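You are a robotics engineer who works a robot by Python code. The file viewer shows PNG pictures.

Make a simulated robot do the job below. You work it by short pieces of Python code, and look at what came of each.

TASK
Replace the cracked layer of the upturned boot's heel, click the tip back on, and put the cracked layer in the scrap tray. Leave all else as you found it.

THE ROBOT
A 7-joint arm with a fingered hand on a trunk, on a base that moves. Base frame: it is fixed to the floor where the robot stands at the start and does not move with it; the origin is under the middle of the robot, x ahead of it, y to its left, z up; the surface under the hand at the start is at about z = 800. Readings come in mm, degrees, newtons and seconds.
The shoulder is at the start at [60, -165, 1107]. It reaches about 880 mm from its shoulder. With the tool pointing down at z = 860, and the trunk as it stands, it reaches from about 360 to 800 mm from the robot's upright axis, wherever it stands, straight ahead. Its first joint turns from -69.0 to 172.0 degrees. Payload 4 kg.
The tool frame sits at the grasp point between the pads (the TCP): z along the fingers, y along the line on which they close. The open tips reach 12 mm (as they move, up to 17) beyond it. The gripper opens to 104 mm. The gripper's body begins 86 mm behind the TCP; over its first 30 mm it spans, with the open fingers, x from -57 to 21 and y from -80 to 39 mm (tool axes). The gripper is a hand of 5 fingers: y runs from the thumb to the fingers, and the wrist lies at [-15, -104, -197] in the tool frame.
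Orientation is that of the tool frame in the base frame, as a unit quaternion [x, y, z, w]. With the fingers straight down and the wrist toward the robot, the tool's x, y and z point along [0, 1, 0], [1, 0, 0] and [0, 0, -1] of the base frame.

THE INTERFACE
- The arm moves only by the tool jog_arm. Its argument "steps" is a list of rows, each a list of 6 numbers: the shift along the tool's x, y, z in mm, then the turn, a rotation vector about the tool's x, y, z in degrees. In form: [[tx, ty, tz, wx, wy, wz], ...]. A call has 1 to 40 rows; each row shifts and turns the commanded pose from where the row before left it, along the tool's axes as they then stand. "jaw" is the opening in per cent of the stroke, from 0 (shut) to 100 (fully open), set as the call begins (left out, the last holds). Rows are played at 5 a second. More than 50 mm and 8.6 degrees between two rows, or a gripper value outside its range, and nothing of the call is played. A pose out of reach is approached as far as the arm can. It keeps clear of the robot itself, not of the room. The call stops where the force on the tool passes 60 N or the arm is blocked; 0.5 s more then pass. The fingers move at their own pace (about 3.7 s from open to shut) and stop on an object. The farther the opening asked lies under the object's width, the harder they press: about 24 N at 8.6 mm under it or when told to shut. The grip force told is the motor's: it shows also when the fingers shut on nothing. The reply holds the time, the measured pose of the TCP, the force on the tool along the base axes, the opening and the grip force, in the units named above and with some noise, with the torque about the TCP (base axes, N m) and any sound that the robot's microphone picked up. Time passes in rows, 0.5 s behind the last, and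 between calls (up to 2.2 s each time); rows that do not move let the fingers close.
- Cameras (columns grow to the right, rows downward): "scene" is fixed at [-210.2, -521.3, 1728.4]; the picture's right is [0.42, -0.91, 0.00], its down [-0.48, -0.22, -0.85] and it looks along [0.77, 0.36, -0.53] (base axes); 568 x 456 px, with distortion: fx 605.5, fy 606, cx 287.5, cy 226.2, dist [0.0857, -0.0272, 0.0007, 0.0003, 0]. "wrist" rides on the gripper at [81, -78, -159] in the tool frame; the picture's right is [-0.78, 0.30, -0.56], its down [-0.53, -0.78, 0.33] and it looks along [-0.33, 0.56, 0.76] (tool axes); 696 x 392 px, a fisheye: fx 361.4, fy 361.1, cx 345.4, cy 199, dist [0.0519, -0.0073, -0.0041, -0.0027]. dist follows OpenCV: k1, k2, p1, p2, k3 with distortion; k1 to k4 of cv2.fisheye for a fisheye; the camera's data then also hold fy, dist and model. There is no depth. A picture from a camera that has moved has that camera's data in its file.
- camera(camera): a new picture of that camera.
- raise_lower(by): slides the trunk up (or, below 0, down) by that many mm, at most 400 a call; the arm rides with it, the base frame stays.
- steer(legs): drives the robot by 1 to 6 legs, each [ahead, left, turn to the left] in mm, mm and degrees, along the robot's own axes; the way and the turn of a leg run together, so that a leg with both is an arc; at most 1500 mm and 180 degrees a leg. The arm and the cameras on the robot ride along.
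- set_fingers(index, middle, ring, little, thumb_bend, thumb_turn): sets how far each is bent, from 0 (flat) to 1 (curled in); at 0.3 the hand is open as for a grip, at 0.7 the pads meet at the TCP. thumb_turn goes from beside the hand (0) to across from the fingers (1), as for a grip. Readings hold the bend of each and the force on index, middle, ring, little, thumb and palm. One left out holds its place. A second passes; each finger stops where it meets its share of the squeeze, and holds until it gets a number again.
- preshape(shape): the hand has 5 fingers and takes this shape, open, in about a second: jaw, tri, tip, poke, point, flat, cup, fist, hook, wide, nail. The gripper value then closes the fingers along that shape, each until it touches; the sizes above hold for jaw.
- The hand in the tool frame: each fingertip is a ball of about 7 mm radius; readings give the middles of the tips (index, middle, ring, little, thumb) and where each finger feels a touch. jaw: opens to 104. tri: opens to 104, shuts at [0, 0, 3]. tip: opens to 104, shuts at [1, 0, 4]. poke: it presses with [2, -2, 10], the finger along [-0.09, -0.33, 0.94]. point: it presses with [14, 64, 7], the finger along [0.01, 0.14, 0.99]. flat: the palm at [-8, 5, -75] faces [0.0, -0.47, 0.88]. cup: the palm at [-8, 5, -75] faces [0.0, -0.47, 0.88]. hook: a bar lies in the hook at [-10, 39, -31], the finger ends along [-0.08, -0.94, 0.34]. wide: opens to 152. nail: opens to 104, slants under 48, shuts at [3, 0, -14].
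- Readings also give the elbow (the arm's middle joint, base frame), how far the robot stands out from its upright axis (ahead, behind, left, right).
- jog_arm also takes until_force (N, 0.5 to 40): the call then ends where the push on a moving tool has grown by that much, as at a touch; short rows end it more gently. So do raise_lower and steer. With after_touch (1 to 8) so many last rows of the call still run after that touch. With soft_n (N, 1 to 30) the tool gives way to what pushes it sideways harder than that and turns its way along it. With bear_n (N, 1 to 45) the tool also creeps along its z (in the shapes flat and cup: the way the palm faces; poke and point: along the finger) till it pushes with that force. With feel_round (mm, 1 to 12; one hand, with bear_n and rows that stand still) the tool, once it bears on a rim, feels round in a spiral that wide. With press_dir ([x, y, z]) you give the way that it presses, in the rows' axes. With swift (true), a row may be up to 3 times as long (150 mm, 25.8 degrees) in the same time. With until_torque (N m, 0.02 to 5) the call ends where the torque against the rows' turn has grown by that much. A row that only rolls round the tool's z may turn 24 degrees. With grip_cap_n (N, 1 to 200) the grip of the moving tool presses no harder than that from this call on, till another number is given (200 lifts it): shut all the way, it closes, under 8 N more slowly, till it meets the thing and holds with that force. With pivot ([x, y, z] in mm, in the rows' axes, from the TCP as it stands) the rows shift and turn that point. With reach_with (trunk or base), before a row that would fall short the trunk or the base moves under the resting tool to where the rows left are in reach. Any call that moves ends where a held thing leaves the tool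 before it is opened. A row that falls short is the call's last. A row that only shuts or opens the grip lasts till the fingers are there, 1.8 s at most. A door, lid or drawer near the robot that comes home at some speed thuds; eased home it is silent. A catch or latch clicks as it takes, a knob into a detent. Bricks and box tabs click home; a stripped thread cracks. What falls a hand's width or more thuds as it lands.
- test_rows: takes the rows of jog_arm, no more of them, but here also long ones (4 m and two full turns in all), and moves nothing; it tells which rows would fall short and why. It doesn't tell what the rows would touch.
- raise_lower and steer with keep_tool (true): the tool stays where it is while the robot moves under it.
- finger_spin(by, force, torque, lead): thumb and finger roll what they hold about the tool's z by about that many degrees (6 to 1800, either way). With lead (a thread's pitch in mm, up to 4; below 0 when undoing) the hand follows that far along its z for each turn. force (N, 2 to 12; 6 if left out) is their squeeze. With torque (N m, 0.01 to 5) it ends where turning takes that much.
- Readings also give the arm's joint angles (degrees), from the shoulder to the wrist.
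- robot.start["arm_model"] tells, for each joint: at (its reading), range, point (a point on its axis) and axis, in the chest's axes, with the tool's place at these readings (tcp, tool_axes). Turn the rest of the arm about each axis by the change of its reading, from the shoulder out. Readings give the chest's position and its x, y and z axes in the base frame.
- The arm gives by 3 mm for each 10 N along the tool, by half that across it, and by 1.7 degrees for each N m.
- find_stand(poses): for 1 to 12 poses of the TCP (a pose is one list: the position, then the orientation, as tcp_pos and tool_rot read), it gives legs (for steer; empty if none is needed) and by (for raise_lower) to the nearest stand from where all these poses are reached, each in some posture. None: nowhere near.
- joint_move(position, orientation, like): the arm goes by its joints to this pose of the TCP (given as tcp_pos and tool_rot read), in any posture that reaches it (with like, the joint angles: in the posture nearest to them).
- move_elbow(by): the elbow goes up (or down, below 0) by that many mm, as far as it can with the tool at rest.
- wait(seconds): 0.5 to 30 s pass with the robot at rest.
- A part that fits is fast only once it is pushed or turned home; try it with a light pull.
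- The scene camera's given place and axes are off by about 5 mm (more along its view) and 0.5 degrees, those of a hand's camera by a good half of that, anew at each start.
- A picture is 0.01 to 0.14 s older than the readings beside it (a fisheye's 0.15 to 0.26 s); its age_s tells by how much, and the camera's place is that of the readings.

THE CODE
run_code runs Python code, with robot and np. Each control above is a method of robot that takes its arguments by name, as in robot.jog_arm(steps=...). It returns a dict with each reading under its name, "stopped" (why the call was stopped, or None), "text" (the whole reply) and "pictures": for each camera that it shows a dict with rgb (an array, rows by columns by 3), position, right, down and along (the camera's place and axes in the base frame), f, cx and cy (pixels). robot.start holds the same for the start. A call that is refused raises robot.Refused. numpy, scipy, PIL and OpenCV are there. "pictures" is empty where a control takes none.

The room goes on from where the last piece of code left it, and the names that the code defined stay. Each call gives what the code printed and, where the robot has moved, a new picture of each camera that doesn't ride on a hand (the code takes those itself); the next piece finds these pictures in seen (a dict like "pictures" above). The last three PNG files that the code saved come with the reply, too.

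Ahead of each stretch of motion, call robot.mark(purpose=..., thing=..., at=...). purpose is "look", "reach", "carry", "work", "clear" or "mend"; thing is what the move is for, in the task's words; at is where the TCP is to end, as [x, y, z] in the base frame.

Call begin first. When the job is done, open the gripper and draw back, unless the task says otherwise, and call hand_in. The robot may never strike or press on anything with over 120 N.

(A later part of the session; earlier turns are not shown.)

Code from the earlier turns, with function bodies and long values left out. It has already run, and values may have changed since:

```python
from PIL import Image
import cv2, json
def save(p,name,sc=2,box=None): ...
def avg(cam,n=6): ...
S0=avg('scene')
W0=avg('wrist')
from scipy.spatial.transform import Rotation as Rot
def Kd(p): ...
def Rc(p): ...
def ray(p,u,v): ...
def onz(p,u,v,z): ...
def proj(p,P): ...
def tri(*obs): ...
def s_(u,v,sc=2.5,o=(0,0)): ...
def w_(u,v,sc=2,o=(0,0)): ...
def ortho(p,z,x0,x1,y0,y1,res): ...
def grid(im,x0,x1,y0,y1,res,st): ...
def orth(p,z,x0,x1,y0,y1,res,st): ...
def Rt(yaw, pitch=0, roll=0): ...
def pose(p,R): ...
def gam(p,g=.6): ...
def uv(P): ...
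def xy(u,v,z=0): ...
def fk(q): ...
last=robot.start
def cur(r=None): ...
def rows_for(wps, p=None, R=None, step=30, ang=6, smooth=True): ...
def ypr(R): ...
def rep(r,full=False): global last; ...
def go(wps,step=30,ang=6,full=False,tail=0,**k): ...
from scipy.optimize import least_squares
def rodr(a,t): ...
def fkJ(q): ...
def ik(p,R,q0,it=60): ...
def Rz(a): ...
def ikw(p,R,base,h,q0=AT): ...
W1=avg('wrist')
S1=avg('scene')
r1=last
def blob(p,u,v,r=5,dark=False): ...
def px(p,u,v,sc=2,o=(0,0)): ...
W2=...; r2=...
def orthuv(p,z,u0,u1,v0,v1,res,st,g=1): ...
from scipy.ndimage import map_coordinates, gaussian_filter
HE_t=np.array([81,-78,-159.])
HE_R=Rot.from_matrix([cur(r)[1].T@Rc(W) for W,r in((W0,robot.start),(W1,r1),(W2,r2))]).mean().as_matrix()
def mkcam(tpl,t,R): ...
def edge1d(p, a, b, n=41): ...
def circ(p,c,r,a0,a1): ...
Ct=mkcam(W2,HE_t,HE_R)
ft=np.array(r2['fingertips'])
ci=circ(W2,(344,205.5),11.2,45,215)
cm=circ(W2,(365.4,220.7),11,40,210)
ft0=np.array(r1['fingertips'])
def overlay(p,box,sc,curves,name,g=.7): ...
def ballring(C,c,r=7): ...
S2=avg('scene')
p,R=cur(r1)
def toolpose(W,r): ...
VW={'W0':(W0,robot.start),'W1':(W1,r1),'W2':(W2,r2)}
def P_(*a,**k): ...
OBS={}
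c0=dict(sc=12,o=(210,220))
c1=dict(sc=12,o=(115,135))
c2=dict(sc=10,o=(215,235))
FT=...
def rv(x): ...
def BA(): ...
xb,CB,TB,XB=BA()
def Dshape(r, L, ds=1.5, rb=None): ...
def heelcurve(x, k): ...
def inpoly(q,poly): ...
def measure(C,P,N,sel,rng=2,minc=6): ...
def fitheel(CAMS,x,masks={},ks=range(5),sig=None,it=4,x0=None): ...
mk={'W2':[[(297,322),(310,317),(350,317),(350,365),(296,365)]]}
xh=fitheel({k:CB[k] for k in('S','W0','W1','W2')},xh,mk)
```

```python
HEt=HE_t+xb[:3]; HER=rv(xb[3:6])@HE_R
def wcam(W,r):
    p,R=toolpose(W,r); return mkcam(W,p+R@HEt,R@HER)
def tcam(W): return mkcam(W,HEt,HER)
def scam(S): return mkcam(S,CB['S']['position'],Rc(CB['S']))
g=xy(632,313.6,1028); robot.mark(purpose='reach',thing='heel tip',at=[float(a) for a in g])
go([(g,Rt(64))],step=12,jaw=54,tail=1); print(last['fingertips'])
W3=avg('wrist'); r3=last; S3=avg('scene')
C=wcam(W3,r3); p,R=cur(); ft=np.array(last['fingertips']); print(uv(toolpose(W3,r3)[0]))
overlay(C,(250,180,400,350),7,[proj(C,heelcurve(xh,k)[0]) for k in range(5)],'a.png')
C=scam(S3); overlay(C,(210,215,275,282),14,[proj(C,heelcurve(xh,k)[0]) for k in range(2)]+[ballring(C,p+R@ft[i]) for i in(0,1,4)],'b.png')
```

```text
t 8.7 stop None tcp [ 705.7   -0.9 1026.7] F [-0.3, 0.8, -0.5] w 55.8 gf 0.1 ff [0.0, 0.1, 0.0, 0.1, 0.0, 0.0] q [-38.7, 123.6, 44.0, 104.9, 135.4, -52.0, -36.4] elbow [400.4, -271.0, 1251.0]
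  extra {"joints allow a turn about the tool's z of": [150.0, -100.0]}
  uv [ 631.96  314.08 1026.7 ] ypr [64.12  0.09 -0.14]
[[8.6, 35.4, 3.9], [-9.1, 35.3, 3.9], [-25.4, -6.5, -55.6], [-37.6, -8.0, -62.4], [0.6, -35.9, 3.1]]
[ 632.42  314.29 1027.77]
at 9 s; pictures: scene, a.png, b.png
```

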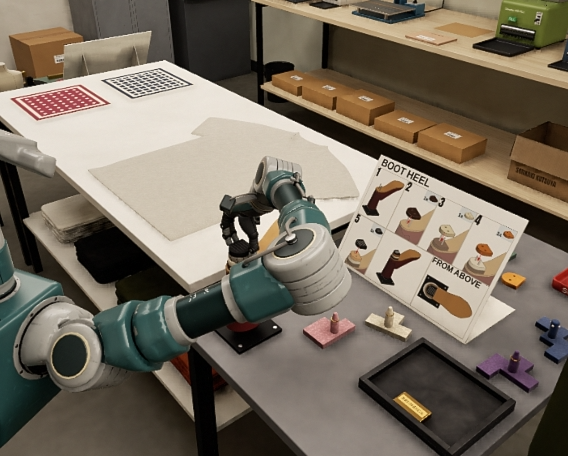

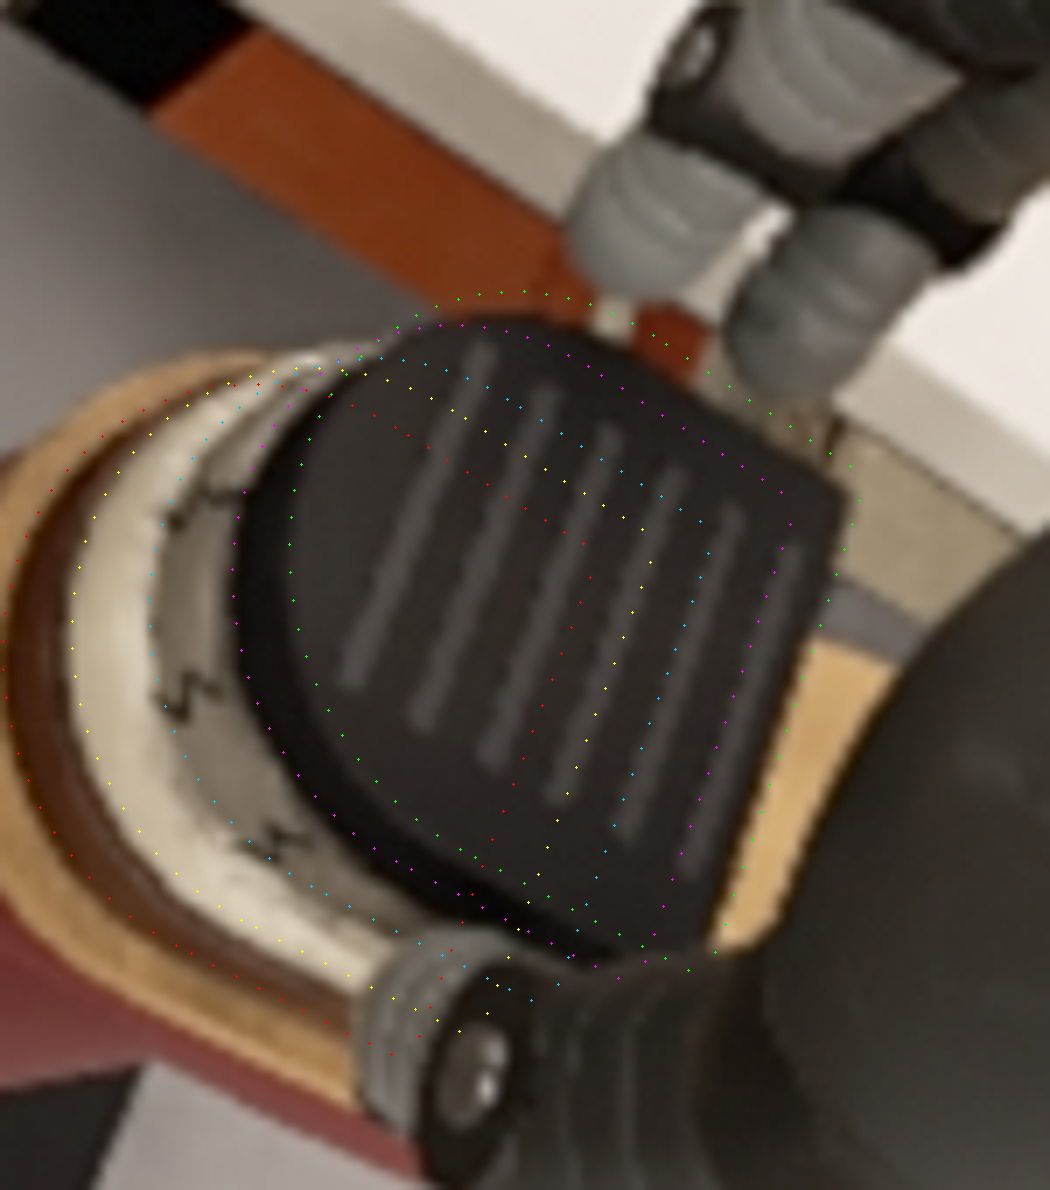

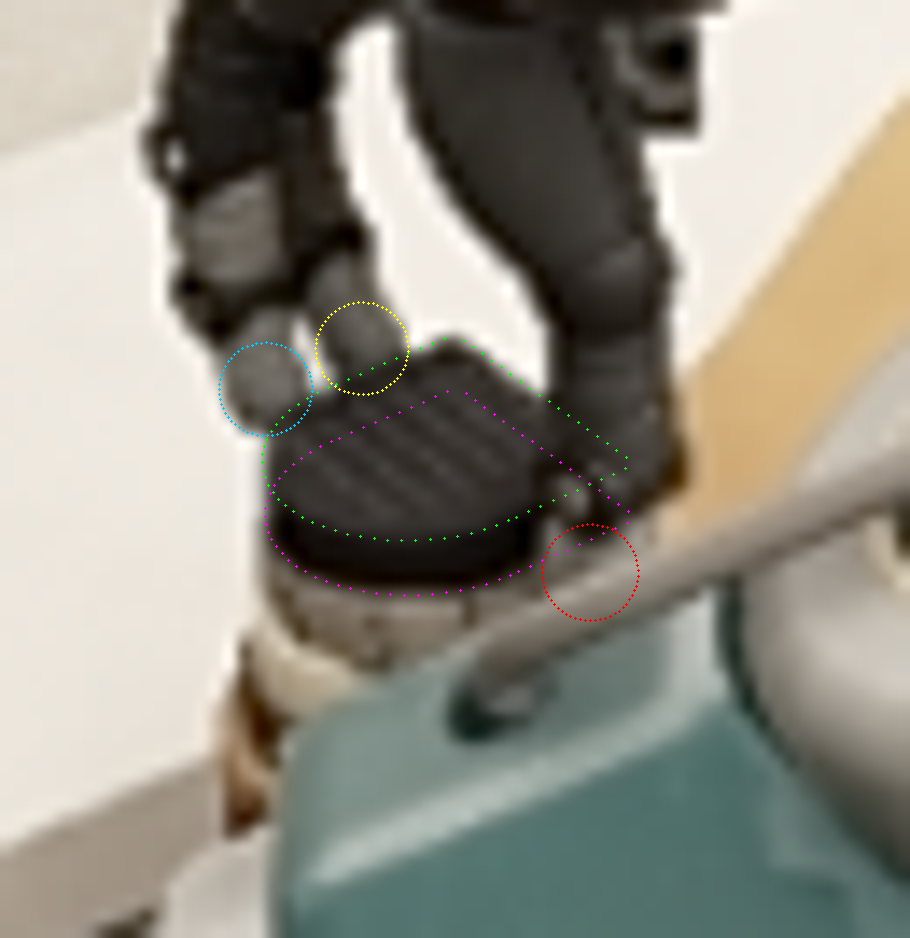

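```python
def lin(p):
    q=dict(p); q['rgb']=255*(np.asarray(p['rgb'])/255.)**1.0; return q
def fitrigid(C,curves,T0,masks=(),sig=(5,5,5,3,3,3),rngs=(4,3,2,1.5,1.5),minc=2,verbose=True,Tp=None):
    # curves: (P,N,mode) in the object's frame; T0=(t,R); mode: 'near','far','all'
    t0,R0_=T0; x=np.zeros(6)
    def tf(x): return t0+x[:3],rv(x[3:])@R0_
    for rng in rngs:
        t,R=tf(x);M=[]
        for P0,N0,mode in curves:
            P=P0@R.T+t;N=N0@R.T;d=C['position']-P;d-=np.outer(d@R[:,2],R[:,2]);f=(d*N).sum(1)/np.linalg.norm(d,axis=1)
            sel={'near':f>.35,'far':f<-.1,'all':abs(f)>.1}[mode]
            for m in masks: sel&=~inpoly(proj(C,P),m)
            m=measure(C,P,N,sel,rng,minc)
            if len(m):M.append((P0[m[:,0].astype(int)],m))
        def res(x):
            t,R=tf(x);return np.concatenate([((proj(C,P@R.T+t)-m[:,1:3])*m[:,3:]).sum(1)/.4 for P,m in M]+[3*x/np.array(sig)])
        x=least_squares(res,x,loss='soft_l1',f_scale=1.).x
    if verbose: print('fit d',x,'medres',round(np.median(abs(res(x)))*.4,2),'n',sum(len(m) for P,m in M))
    return tf(x)
def heelcurves(x,ks):
    out=[]
    for k in ks:
        j=max(k-1,0); r,L,zb,rb=x[4+4*j:8+4*j]; P,N=Dshape(r,L,rb=rb); P[:,2]=(x[3] if k==0 else zb)-x[3]; out.append((P,N,'all' if k==0 else 'near'))
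    return out
def show(C,curves,T,box,sc,name,extra=[],g=.7): overlay(C,box,sc,[proj(C,c[0]@T[1].T+T[0]) for c in curves]+extra,name,g)
p,R=toolpose(W3,r3); Tw=(xy(xh[0],xh[1],xh[3]),Rz(-26.5+xh[2])); T0=(R.T@(Tw[0]-p),R.T@Tw[1])
thumbmask=[(298,315),(310,308),(350,313),(400,300),(400,392),(298,392)]
T3=fitrigid(tcam(W3),heelcurves(xh,range(5)),T0,[thumbmask],sig=(5,5,5,.2,.2,3)); print(T0[0],T3[0])
T3b=fitrigid(tcam(W3),heelcurves(xh,range(2)),T0,[thumbmask],sig=(5,5,5,.2,.2,3)); print(T3b[0])
p,R=toolpose(W2,r2);T0=(R.T@(Tw[0]-p),R.T@Tw[1])
T2=fitrigid(tcam(W2),heelcurves(xh,range(5)),T0,mk['W2'],sig=(5,5,5,.2,.2,3)); print(T0[0],T2[0])
show(tcam(W3),heelcurves(xh,range(5)),T3,(240,180,400,350),7,'a.png')
```

```text
fit d [-0.84 -0.61  2.06  0.04  0.06  0.21] medres 0.19 n 160
[ 6.41 -0.77 -0.85] [ 5.57 -1.38  1.21]
fit d [-0.81 -0.68  2.    0.04  0.02  0.25] medres 0.2 n 86
[ 5.6  -1.44  1.16]
fit d [ 0.33 -0.06  0.11  0.01  0.04 -0.03] medres 0.17 n 184
[ 2.03 -1.68 45.69] [ 2.36 -1.74 45.8 ]
at 9 s; pictures: a.png
```

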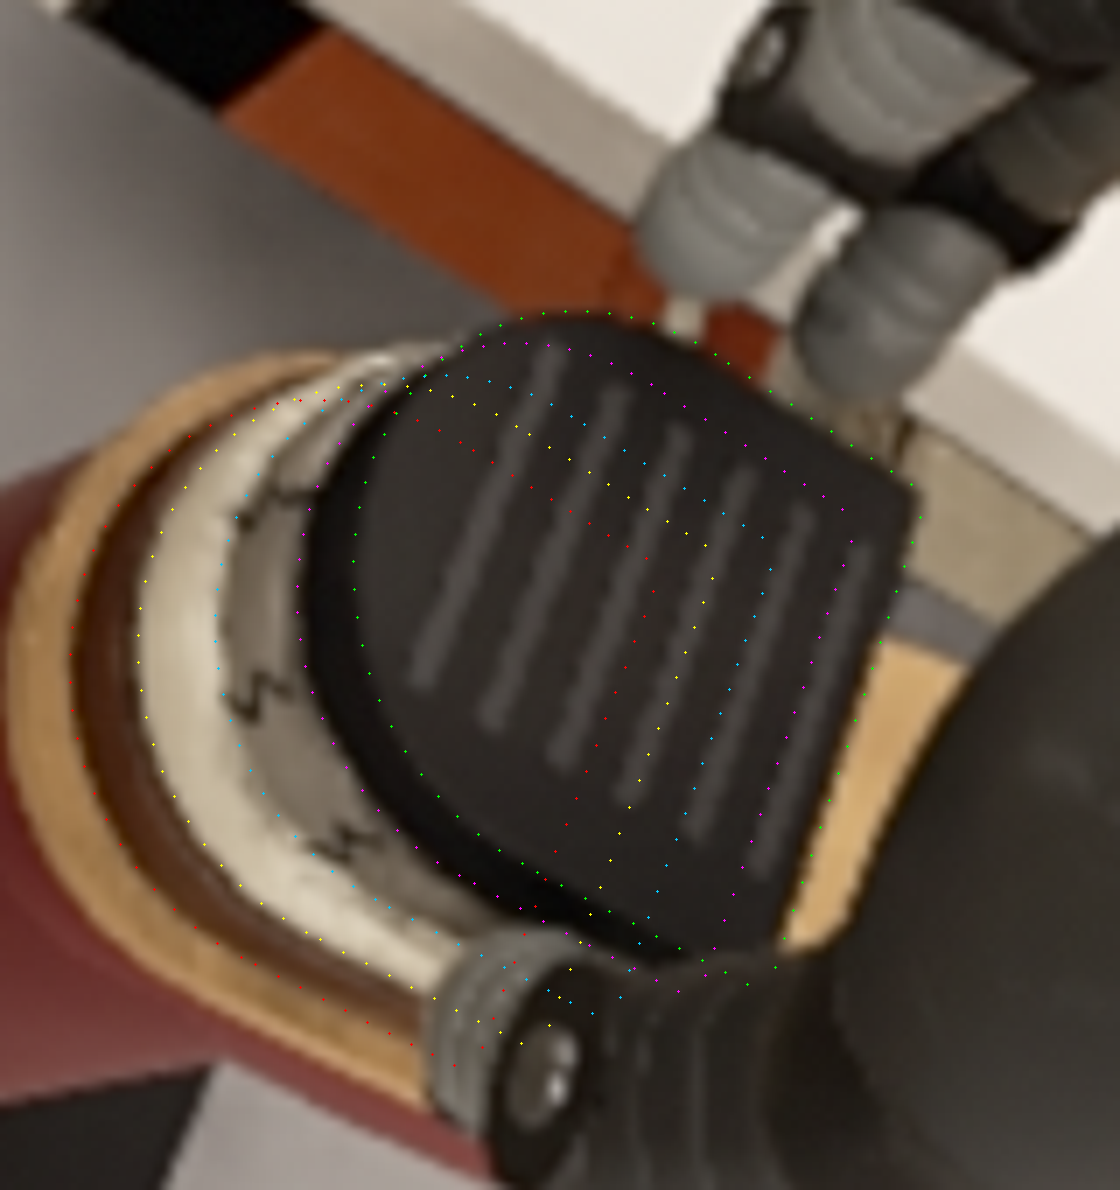

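```python
rep(robot.jog_arm(steps=[[0,-0.8,0.8,0,0,0]]+[[0]*6]*5,jaw=0,grip_cap_n=8),True)
W4=avg('wrist'); r4=last
T4=fitrigid(tcam(W4),heelcurves(xh,range(5)),T3,[[(298,305),(310,298),(350,303),(400,300),(400,392),(298,392)]],sig=(5,5,5,.2,.2,3)); print(T4[0])
ft=np.array(last['fingertips'])
show(tcam(W4),heelcurves(xh,range(2)),T4,(240,180,400,350),7,'a.png',[ballring(tcam(W4),ft[i]) for i in (0,1,4)])
```

```text
time_s: 10.4
tcp_pos: [705.6, -0.9, 1026.9]
tool_rot: [0.224, 0.975, -0.001, 0.001]
wrist_force: [-0.3, -0.6, 1.1]
mean force: [0.07, -0.02, 0.65]
ft_torque: [-0.02, 0.0, -0.03]
width: 40.6
gripper_force: 7.9
shape: tri
bend: [0.55, 0.55, 0.99, 1.0, 0.54, 1.0]
finger forces: [3.8, 3.5, 0.1, 0.0, 7.2, 0.0]
fingertips: [[9.0, 27.4, 3.3], [-9.4, 26.9, 3.6], [-25.2, -7.0, -61.1], [-36.5, -6.8, -67.6], [-0.2, -30.2, 3.3]]
touch: [[9.7, 22.1, 4.7], [-9.0, 22.3, 5.0], -, -, [1.2, -25.1, 4.9]]
joint angles: [-38.7, 123.5, 44.0, 105.0, 135.4, -52.0, -36.4]
elbow: [401.7, -269.2, 1254.1]
joints allow a turn about the tool's z of: [150.0, -110.0]
trunk travel left (down, up): [-602.0, 308.0]
robot x, y, heading: [208.1, 172.8, -0.0]
stands out: [565.0, 240.0, 240.0, 525.0]
chest position: [208.7, 168.6, 1107.4]
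chest axes: [[1.0, -0.0019, -0.002], [0.0019, 1.0, 0.0031], [0.002, -0.0031, 1.0]]
  uv [ 631.87  314.03 1026.9 ] ypr [64.12  0.09 -0.14]
fit d [-0.09  1.57 -2.21  0.06  0.09 -0.01] medres 0.15 n 147
[ 5.48  0.19 -1.  ]
at 10 s; pictures: scene, a.png
```

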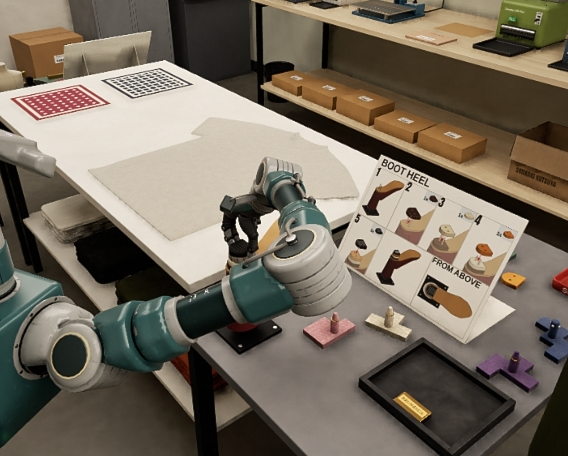

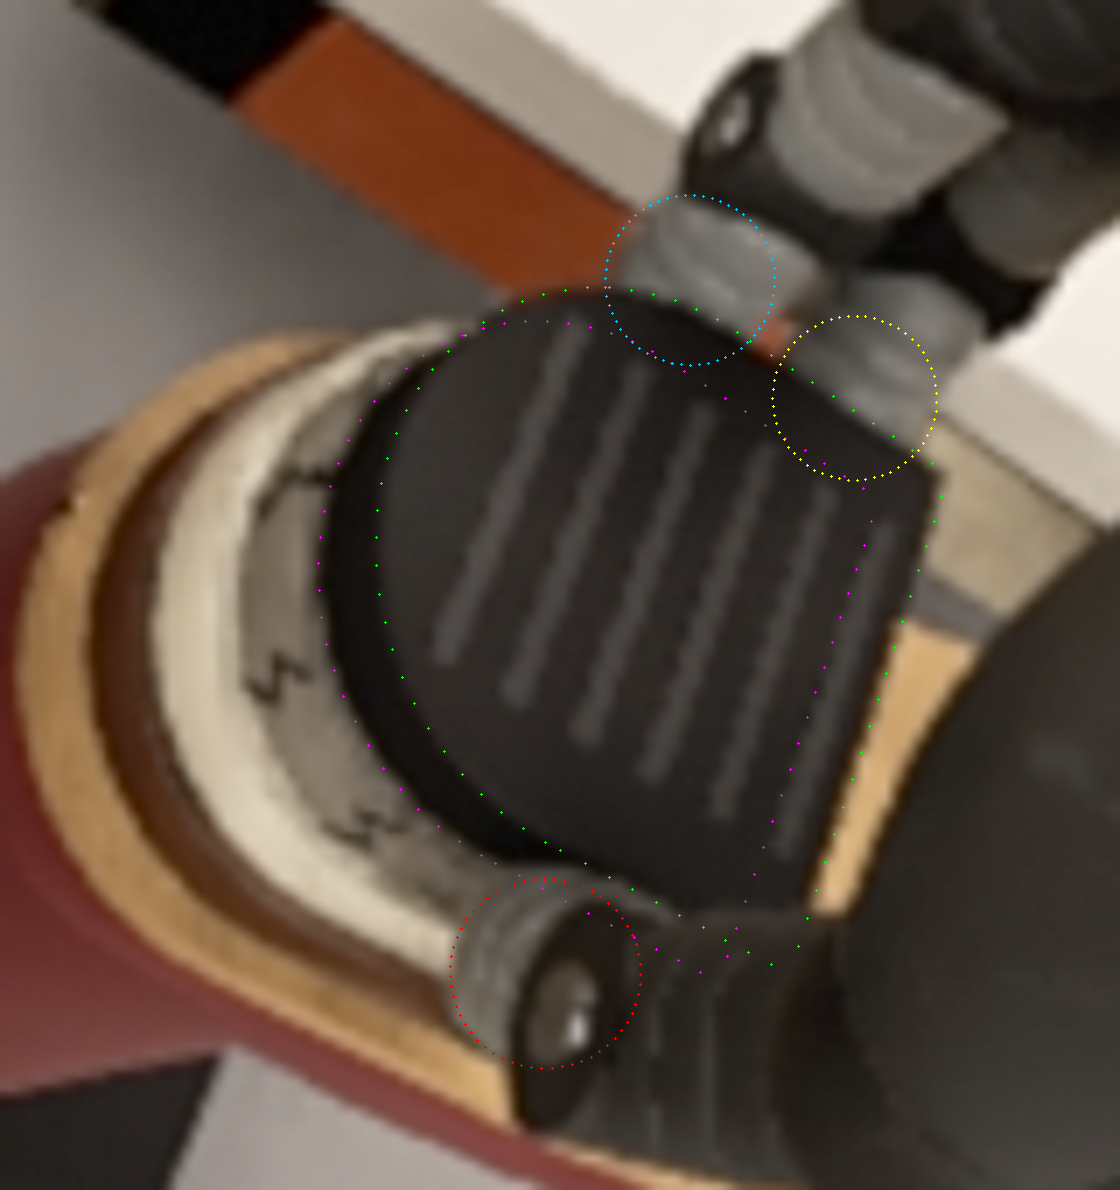

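```python
W4b=avg('wrist'); S4=avg('scene')
for W,r in((W3,r3),(W4,r4),(W4b,r4)):
    p,R=cur(r); print(R.T@(W['position']-p), Rot.from_matrix(R.T@Rc(W)).as_rotvec(degrees=True),W['age_s'],uv(W['position']))
tm=[(298,305),(310,298),(350,303),(400,300),(400,392),(298,392)]
T4=fitrigid(tcam(W4b),heelcurves(xh,range(5)),T4,[tm],sig=(5,5,5,.2,.2,3)); print(T4[0])
for r in (robot.start,r1,r2,r3,r4):
    pp,RR,_=fk(r['joint angles']); A=np.array(r['chest axes']).T; print(uv(A@pp+r['chest position']),uv(cur(r)[0]))
C=wcam(W4b,r4)
for n in('s1','s2','s3'): q=proj(C,XB[n])[0]; print(n,q,blob(W4b,*q,7)[1:],blob(W3,*q,7)[1:])
save(W4b,'a.png',2); save(gam(S4,.5),'b.png',16,(215,220,270,275)); save(gam(W4b,.5),'c.png',10,(290,195,400,345))
```

```text
[  79.84  -77.95 -161.07] [-38.67  38.63 143.54] 0.258 [ 552.58  235.5  1187.7 ]
[  80.43  -78.12 -160.28] [-38.75  38.56 143.49] 0.23 [ 551.91  235.28 1187.1 ]
[  80.43  -78.12 -160.28] [-38.75  38.56 143.49] 0.23 [ 551.91  235.28 1187.1 ]
fit d [-0.02  0.02  0.01  0.03  0.04 -0.03] medres 0.13 n 147
[ 5.47  0.2  -0.98]
[ 513.64  -70.34 1196.27] [ 517.97  -73.17 1194.7 ]
[ 622.35  175.27 1196.09] [ 626.74  171.24 1195.9 ]
[ 624.61  318.91 1076.26] [ 628.6   315.42 1074.  ]
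[ 629.26  317.47 1029.32] [ 631.96  314.08 1026.7 ]
[ 628.62  317.24 1029.1 ] [ 631.87  314.03 1026.9 ]
s1 [205.98 246.57] (np.float64(206.64089231440587), np.float64(246.38015556190666)) (np.float64(205.64754969156954), np.float64(248.03978752570254))
s2 [167.97 318.21] (np.float64(168.75633016796613), np.float64(318.1924710936491)) (np.float64(167.90860638421813), np.float64(319.5231628283032))
s3 [249.85 359.31] (np.float64(250.265672670641), np.float64(359.15787878014225)) (np.float64(249.11828674273067), np.float64(360.21953998315803))
at 10 s; pictures: a.png, b.png, c.png
```

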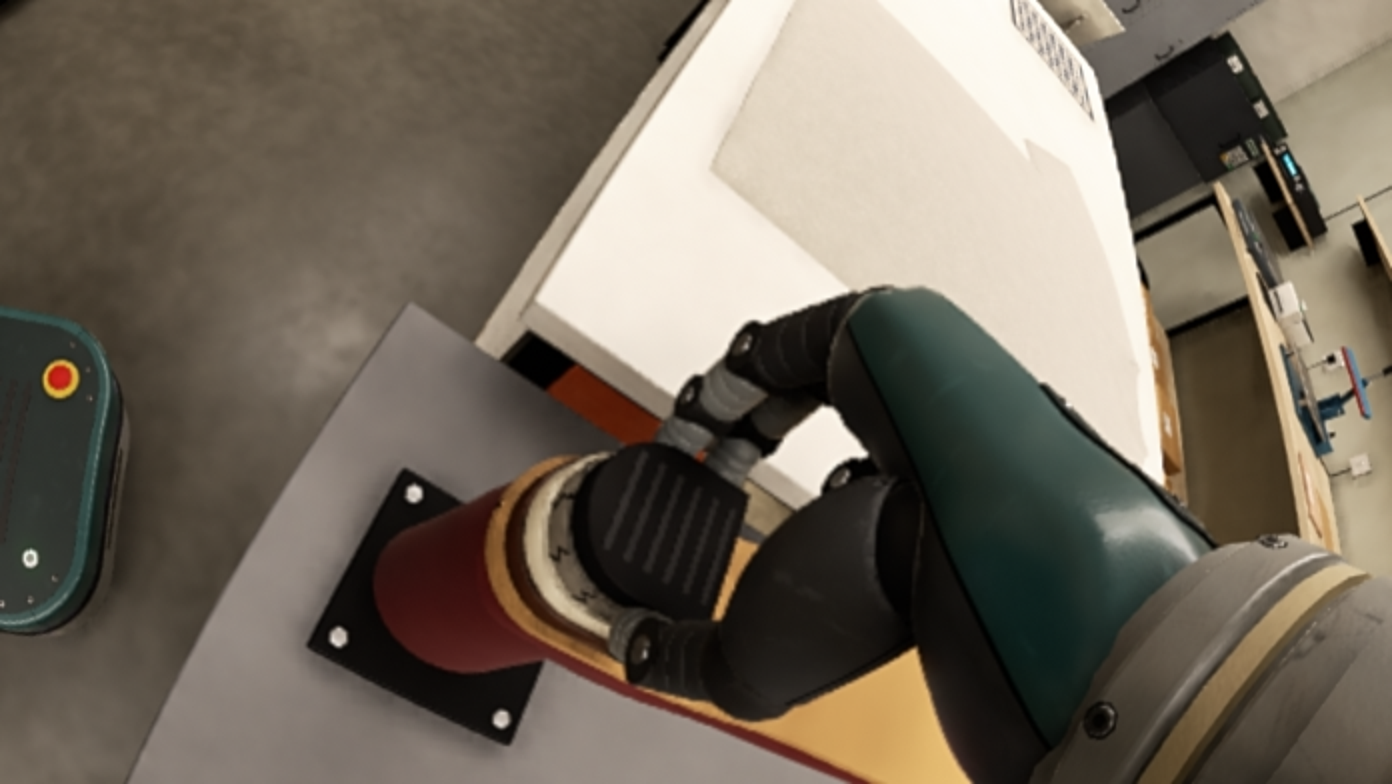

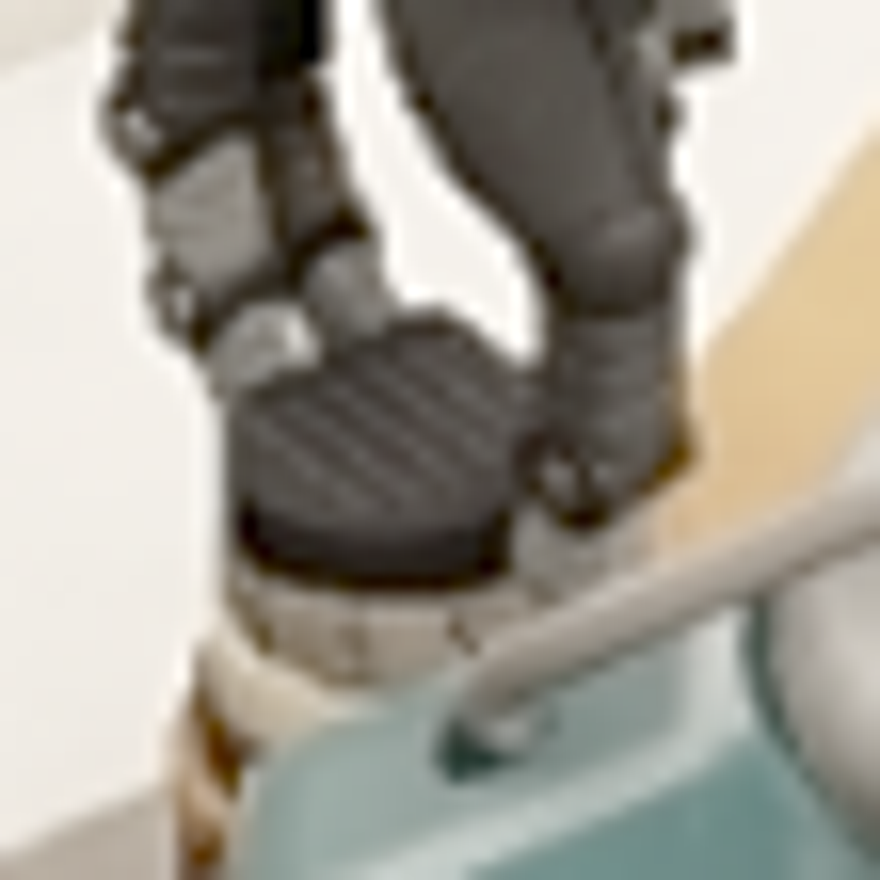

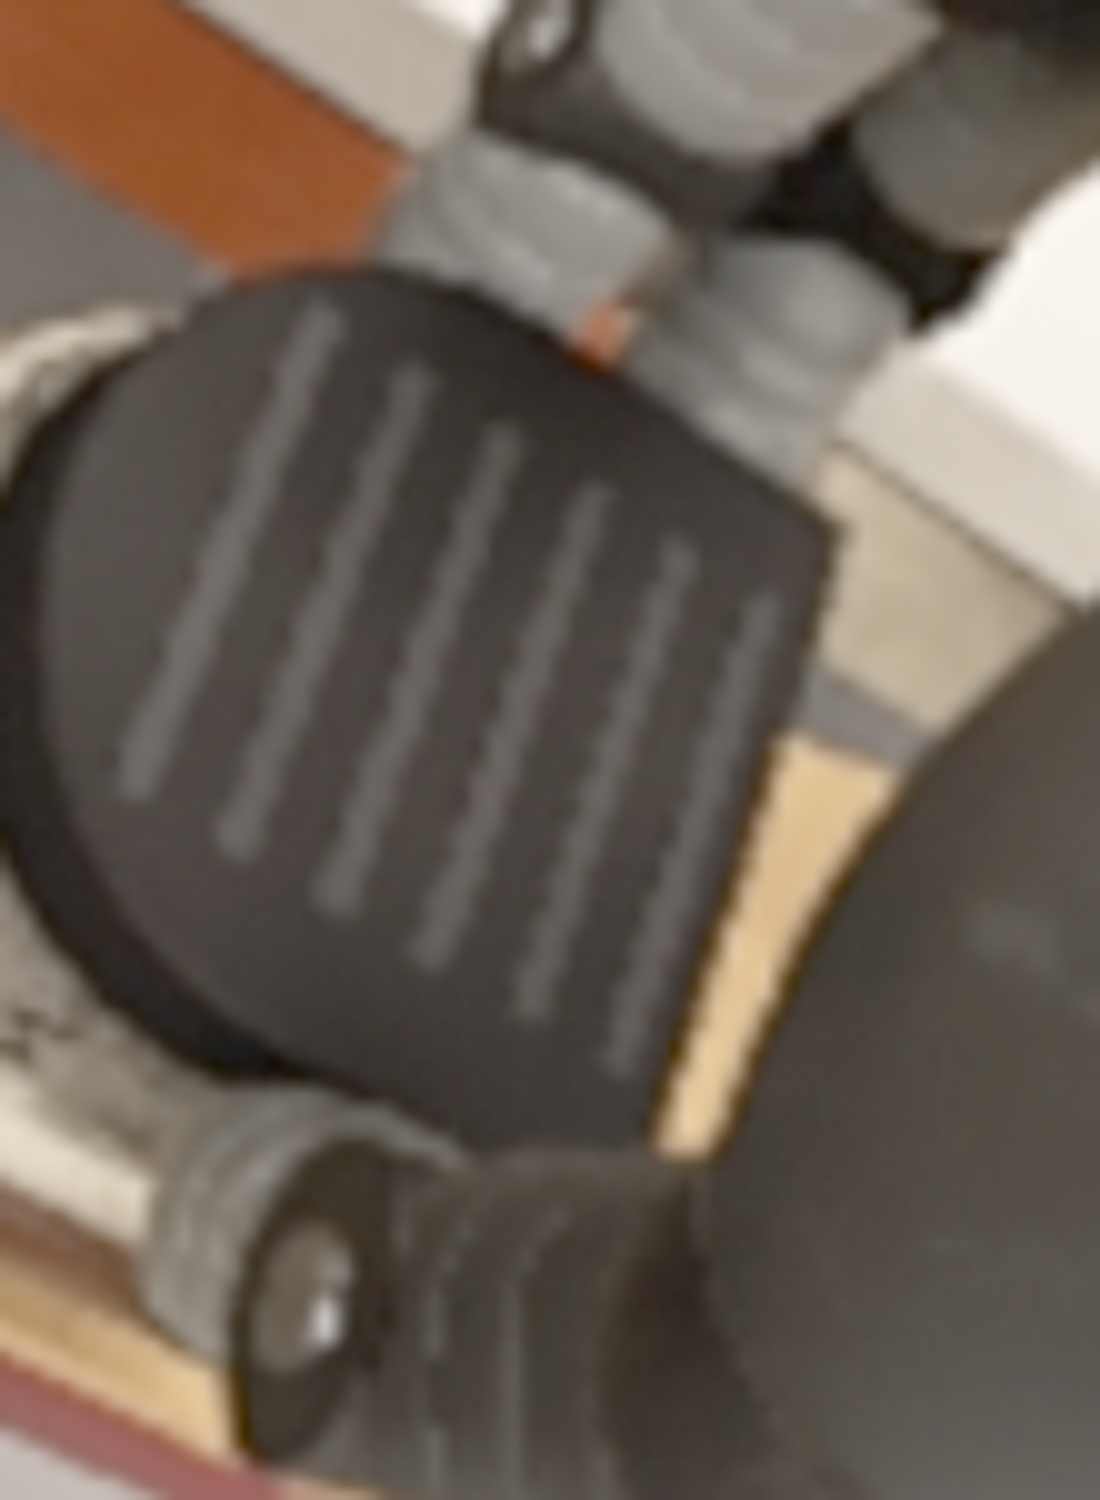

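```python
robot.mark(purpose='work',thing='heel tip',at=[705.6,-0.9,1055.])
rep(robot.jog_arm(steps=[[0]*6]*3+[[0,0,-2,0,0,0]]*6+[[0,0,-4,0,0,0]]*4+[[0]*6]*2,jaw=0,grip_cap_n=200,until_force=35),True)
W5=avg('wrist'); r5=last; S5=avg('scene')
save(gam(W5,.6),'a.png',7,(230,180,400,360)); save(gam(S5,.6),'b.png',14,(210,210,275,280))
```

```text
time_s: 13.6
tcp_pos: [703.7, -0.7, 1055.7]
tool_rot: [0.224, 0.975, -0.001, 0.001]
wrist_force: [0.1, -0.2, 0.0]
mean force: [0.34, 0.19, 0.0]
ft_torque: [0.02, -0.02, 0.01]
width: 35.9
gripper_force: 24.1
shape: tri
bend: [0.56, 0.56, 1.0, 1.0, 0.55, 1.0]
finger forces: [12.9, 10.9, 0.1, 0.0, 23.8, 0.0]
fingertips: [[8.4, 25.8, 3.6], [-8.1, 25.2, 3.1], [-24.7, -5.2, -66.2], [-36.6, -5.8, -70.9], [0.4, -29.1, 2.7]]
touch: [[8.1, 21.6, 3.6], [-7.6, 22.0, 4.7], -, -, [1.2, -24.1, 3.2]]
joint angles: [-36.4, 124.2, 45.4, 103.3, 137.1, -55.6, -35.6]
elbow: [401.6, -268.5, 1261.5]
joints allow a turn about the tool's z of: [150.0, -100.0]
trunk travel left (down, up): [-602.0, 308.0]
robot x, y, heading: [208.1, 172.8, -0.0]
stands out: [564.0, 240.0, 240.0, 522.0]
chest position: [208.8, 168.6, 1107.4]
chest axes: [[1.0, -0.0019, -0.0021], [0.0019, 1.0, 0.0031], [0.0021, -0.0031, 1.0]]
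heard: pop
  uv [ 630.08  313.36 1055.7 ] ypr [64.12  0.09 -0.14]
at 14 s; pictures: scene, a.png, b.png
```

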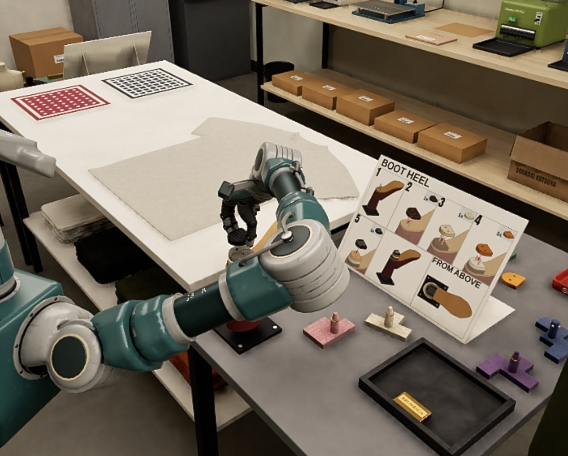

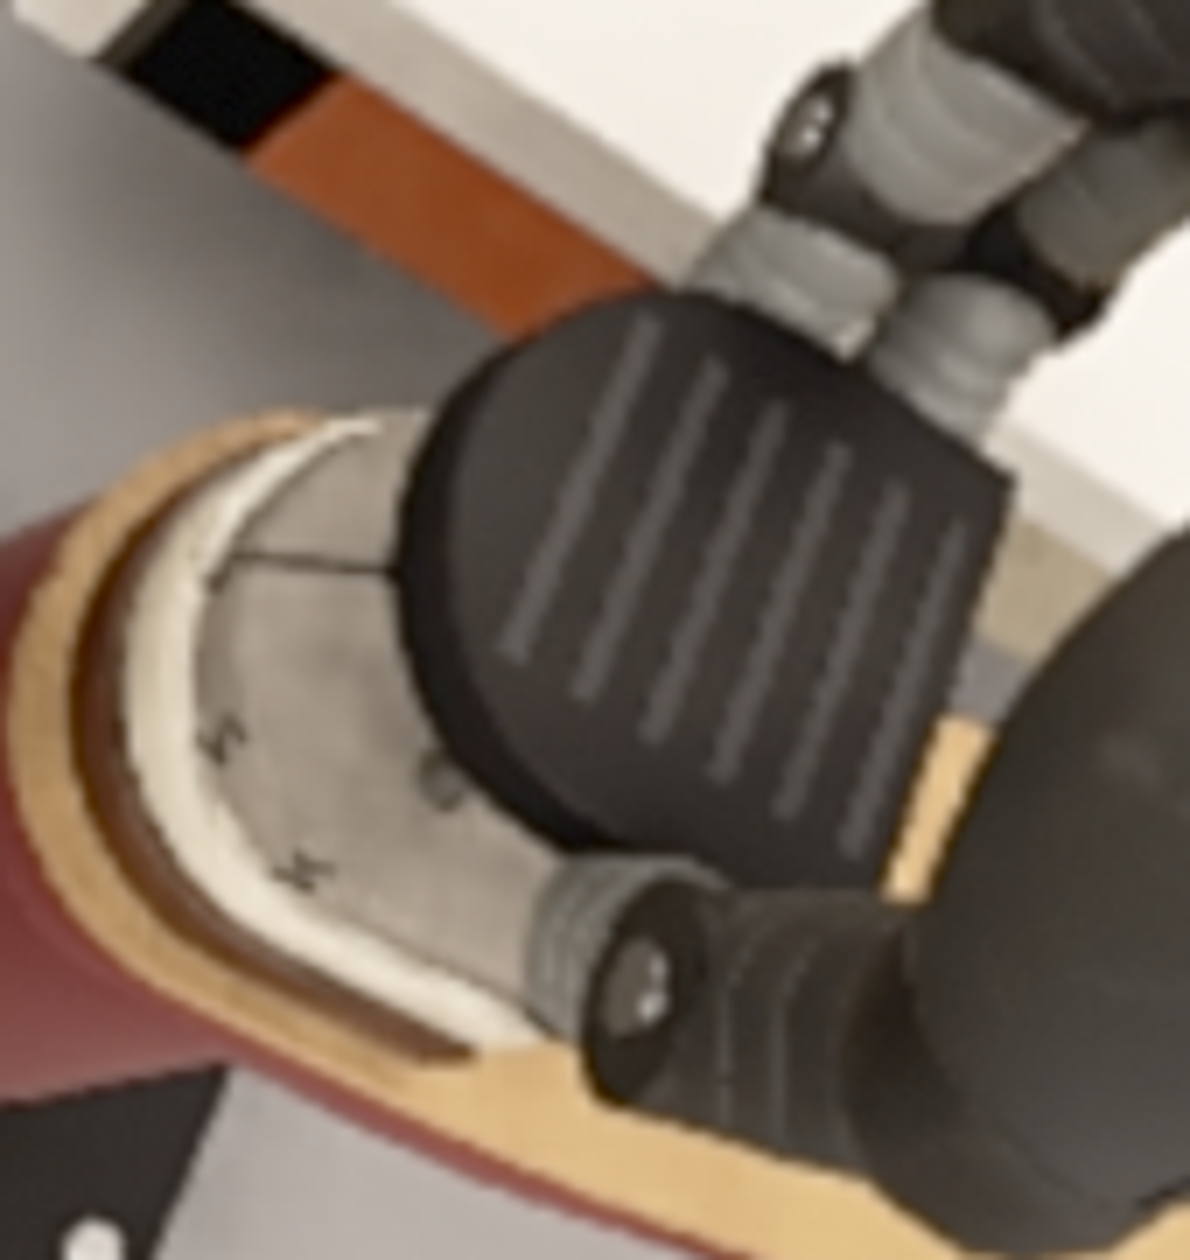

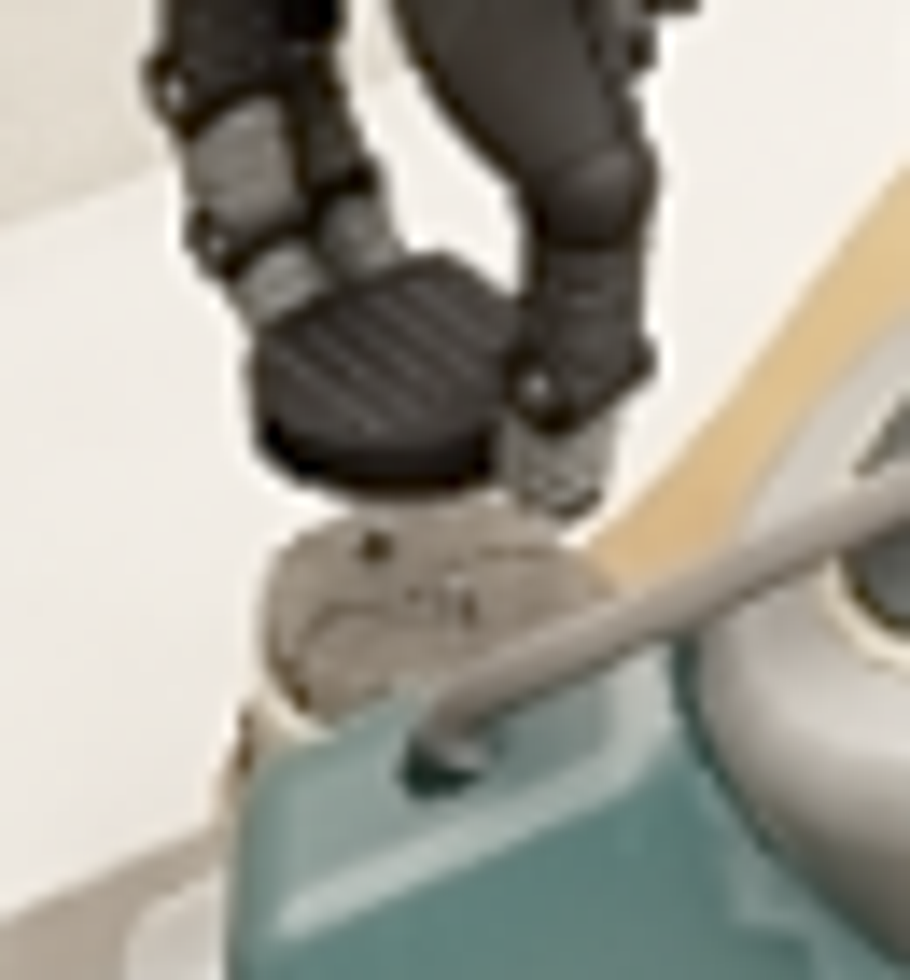

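```python
from scipy.special import comb
def bez(ctrl,R1=None,n=14,p=None,R=None,rs=(0,1)):
    if p is None: p,R=cur()
    R1=R if R1 is None else R1; c=np.array([p]+list(ctrl),float); m=len(c)-1; w=Rot.from_matrix(R.T@R1).as_rotvec(); out=[]
    for t in np.linspace(0,1,n+1)[1:]:
        f=np.clip((t-rs[0])/(rs[1]-rs[0]),0,1)
        out.append((sum(comb(m,i)*t**i*(1-t)**(m-i)*c[i] for i in range(m+1)),R@Rot.from_rotvec(w*f).as_matrix()))
    return out
def L(a): return [round(float(x),1) for x in a]
wp=bez([xy(626,190,1075),xy(620,135,1040),xy(620,140,930),xy(620,140,822)],Rt(64))
t=robot.test_rows(steps=rows_for(wp+[(xy(620,140,805),Rt(64))])); print(t['text'])
if t['text'].startswith('every'):
    robot.mark(purpose='carry',thing='heel tip',at=L(xy(620,140,810)))
    go(wp,step=32)
    rep(robot.jog_arm(steps=[[0,0,2,0,0,0]]*11,until_force=2.5),True)
    W6=avg('wrist'); r6=last; S6=avg('scene'); save(W6,'a.png',2)
```

```text
every row is in reach
fingertips at the last pose, as now bent (base frame): [[623.0, -124.0, 801.0], [638.0, -131.0, 801.0], [639.0, -166.0, 871.0], [649.0, -173.0, 876.0], [605.0, -176.0, 801.0]]
t 16.9 stop None tcp [ 618.2 -152.9  820.9] F [-0.3, -0.5, -0.5] w 36.0 gf 23.8 ff [13.0, 11.0, 0.0, 0.1, 23.7, 0.0] q [-33.0, 90.2, 17.4, 109.0, 117.3, -51.5, -59.6] elbow [285.6, -333.3, 1101.6]
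  extra {'touch': [[8.1, 22.1, 4.1], [-8.2, 21.8, 4.1], None, None, [0.6, -23.8, 3.1]], "joints allow a turn about the tool's z of": [80.0, -150.0]}
  uv [621.47 139.   820.9 ] ypr [64.12 -0.16 -0.2 ]
time_s: 18.9
tcp_pos: [618.8, -150.0, 812.0]
tool_rot: [0.224, 0.975, 0.001, 0.002]
wrist_force: [0.2, 0.2, 0.3]
ft_torque: [0.0, -0.01, 0.01]
width: 35.0
gripper_force: 24.2
shape: tri
bend: [0.55, 0.56, 1.0, 1.0, 0.55, 1.0]
finger forces: [12.1, 11.9, 0.0, 0.1, 23.8, 0.1]
fingertips: [[10.2, 26.7, 4.4], [-8.1, 25.2, 3.1], [-24.7, -5.2, -66.2], [-36.6, -5.8, -70.9], [0.2, -28.8, 3.4]]
touch: [[9.3, 21.4, 4.0], [-8.0, 21.4, 3.2], -, -, [0.6, -23.7, 3.3]]
joint angles: [-34.4, 92.2, 16.0, 108.6, 119.4, -48.5, -61.5]
elbow: [291.7, -330.2, 1113.7]
joints allow a turn about the tool's z of: [130.0, -150.0]
trunk travel left (down, up): [-602.0, 308.0]
robot x, y, heading: [208.1, 172.8, -0.0]
stands out: [478.0, 240.0, 240.0, 572.0]
chest position: [207.2, 167.5, 1107.0]
chest axes: [[1.0, -0.0018, -0.0013], [0.0018, 1.0, 0.0039], [0.0013, -0.0039, 1.0]]
stopped in row 7: the force on the tool changed by as much as was asked; the commanded pose now lies on the row's line, as far along as the tool got
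  uv [620.72 141.87 812.  ] ypr [64.12 -0.16 -0.2 ]
at 19 s; pictures: scene, a.png
```

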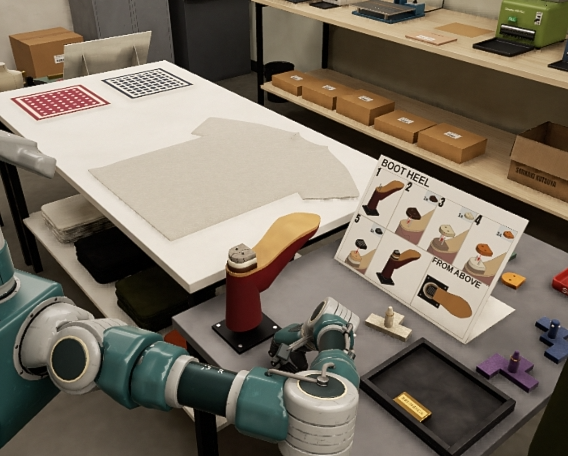

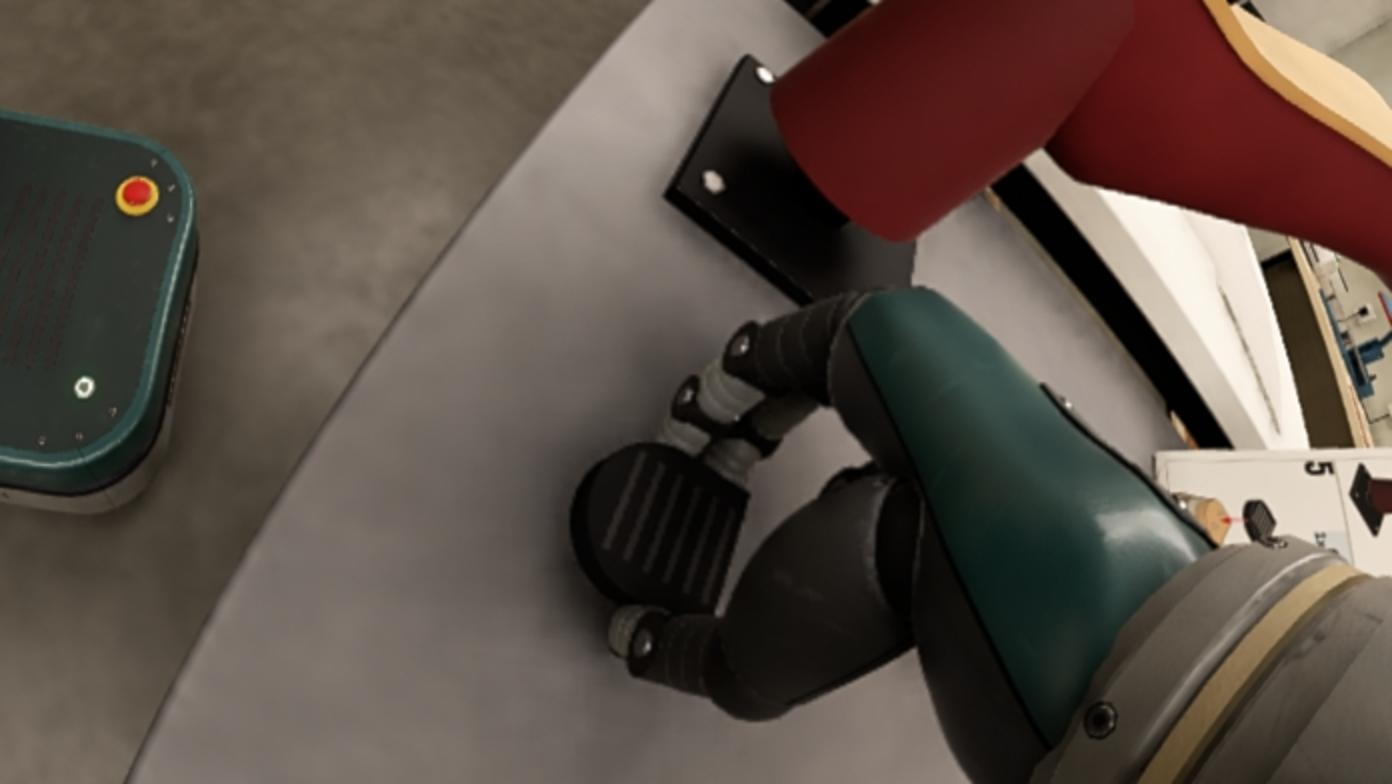

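```python
robot.mark(purpose='clear',thing='heel tip',at=L(xy(620,141,850)))
rep(robot.jog_arm(steps=[[0]*6],jaw=57))
W7=avg('wrist'); r7=last
wp=[(xy(620,141,850),Rt(64))]+bez([xy(620,138,980),xy(622,135,1075),xy(631,290,1085),xy(632,313,1048)],p=xy(620,141,850),R=Rt(64))
t=robot.test_rows(steps=rows_for(wp)); print(t['text'])
if t['text'].startswith('every') and last['width']>52:
    robot.mark(purpose='reach',thing='cracked layer',at=L(xy(632,313,1017.5)))
    go(wp,step=32,tail=2)
    W8=avg('wrist'); r8=last; save(gam(W8,.7),'a.png',8,(230,190,400,350))
save(gam(S6,.8),'b.png',20,(220,232,265,282)); save(gam(W7,.6),'c.png',5,(230,180,400,360))
```

```text
t 20.4 stop None tcp [ 618.8 -150.   812.1] F [-0.5, 0.4, 0.6] w 60.2 gf 0.1 ff [0.0, 0.1, 0.1, 0.1, 0.0, 0.1] q [-34.4, 92.2, 16.0, 108.6, 119.4, -48.5, -61.5] elbow [291.7, -330.2, 1113.7]
  extra {'mean force': [-0.21, -0.04, 0.09], "joints allow a turn about the tool's z of": [130.0, -150.0]}
  uv [620.72 141.87 812.1 ] ypr [64.12 -0.16 -0.2 ]
every row is in reach
fingertips at the last pose, as now bent (base frame): [[714.0, 33.0, 1044.0], [730.0, 26.0, 1044.0], [726.0, -20.0, 1105.0], [736.0, -27.0, 1111.0], [689.0, -37.0, 1045.0]]
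t 23.9 stop None tcp [ 704.1   -1.8 1046.6] F [0.3, 0.1, -0.2] w 59.9 gf 0.0 ff [0.0, 0.0, 0.1, 0.0, 0.1, 0.0] q [-35.2, 124.8, 41.7, 103.7, 138.7, -53.2, -37.4] elbow [396.8, -266.9, 1266.4]
  extra {'mean force': [0.52, -0.03, 0.11], "joints allow a turn about the tool's z of": [150.0, -100.0]}
  uv [ 630.93  312.56 1046.6 ] ypr [63.76  0.03  0.11]
at 24 s; pictures: scene, a.png, b.png, c.png
```

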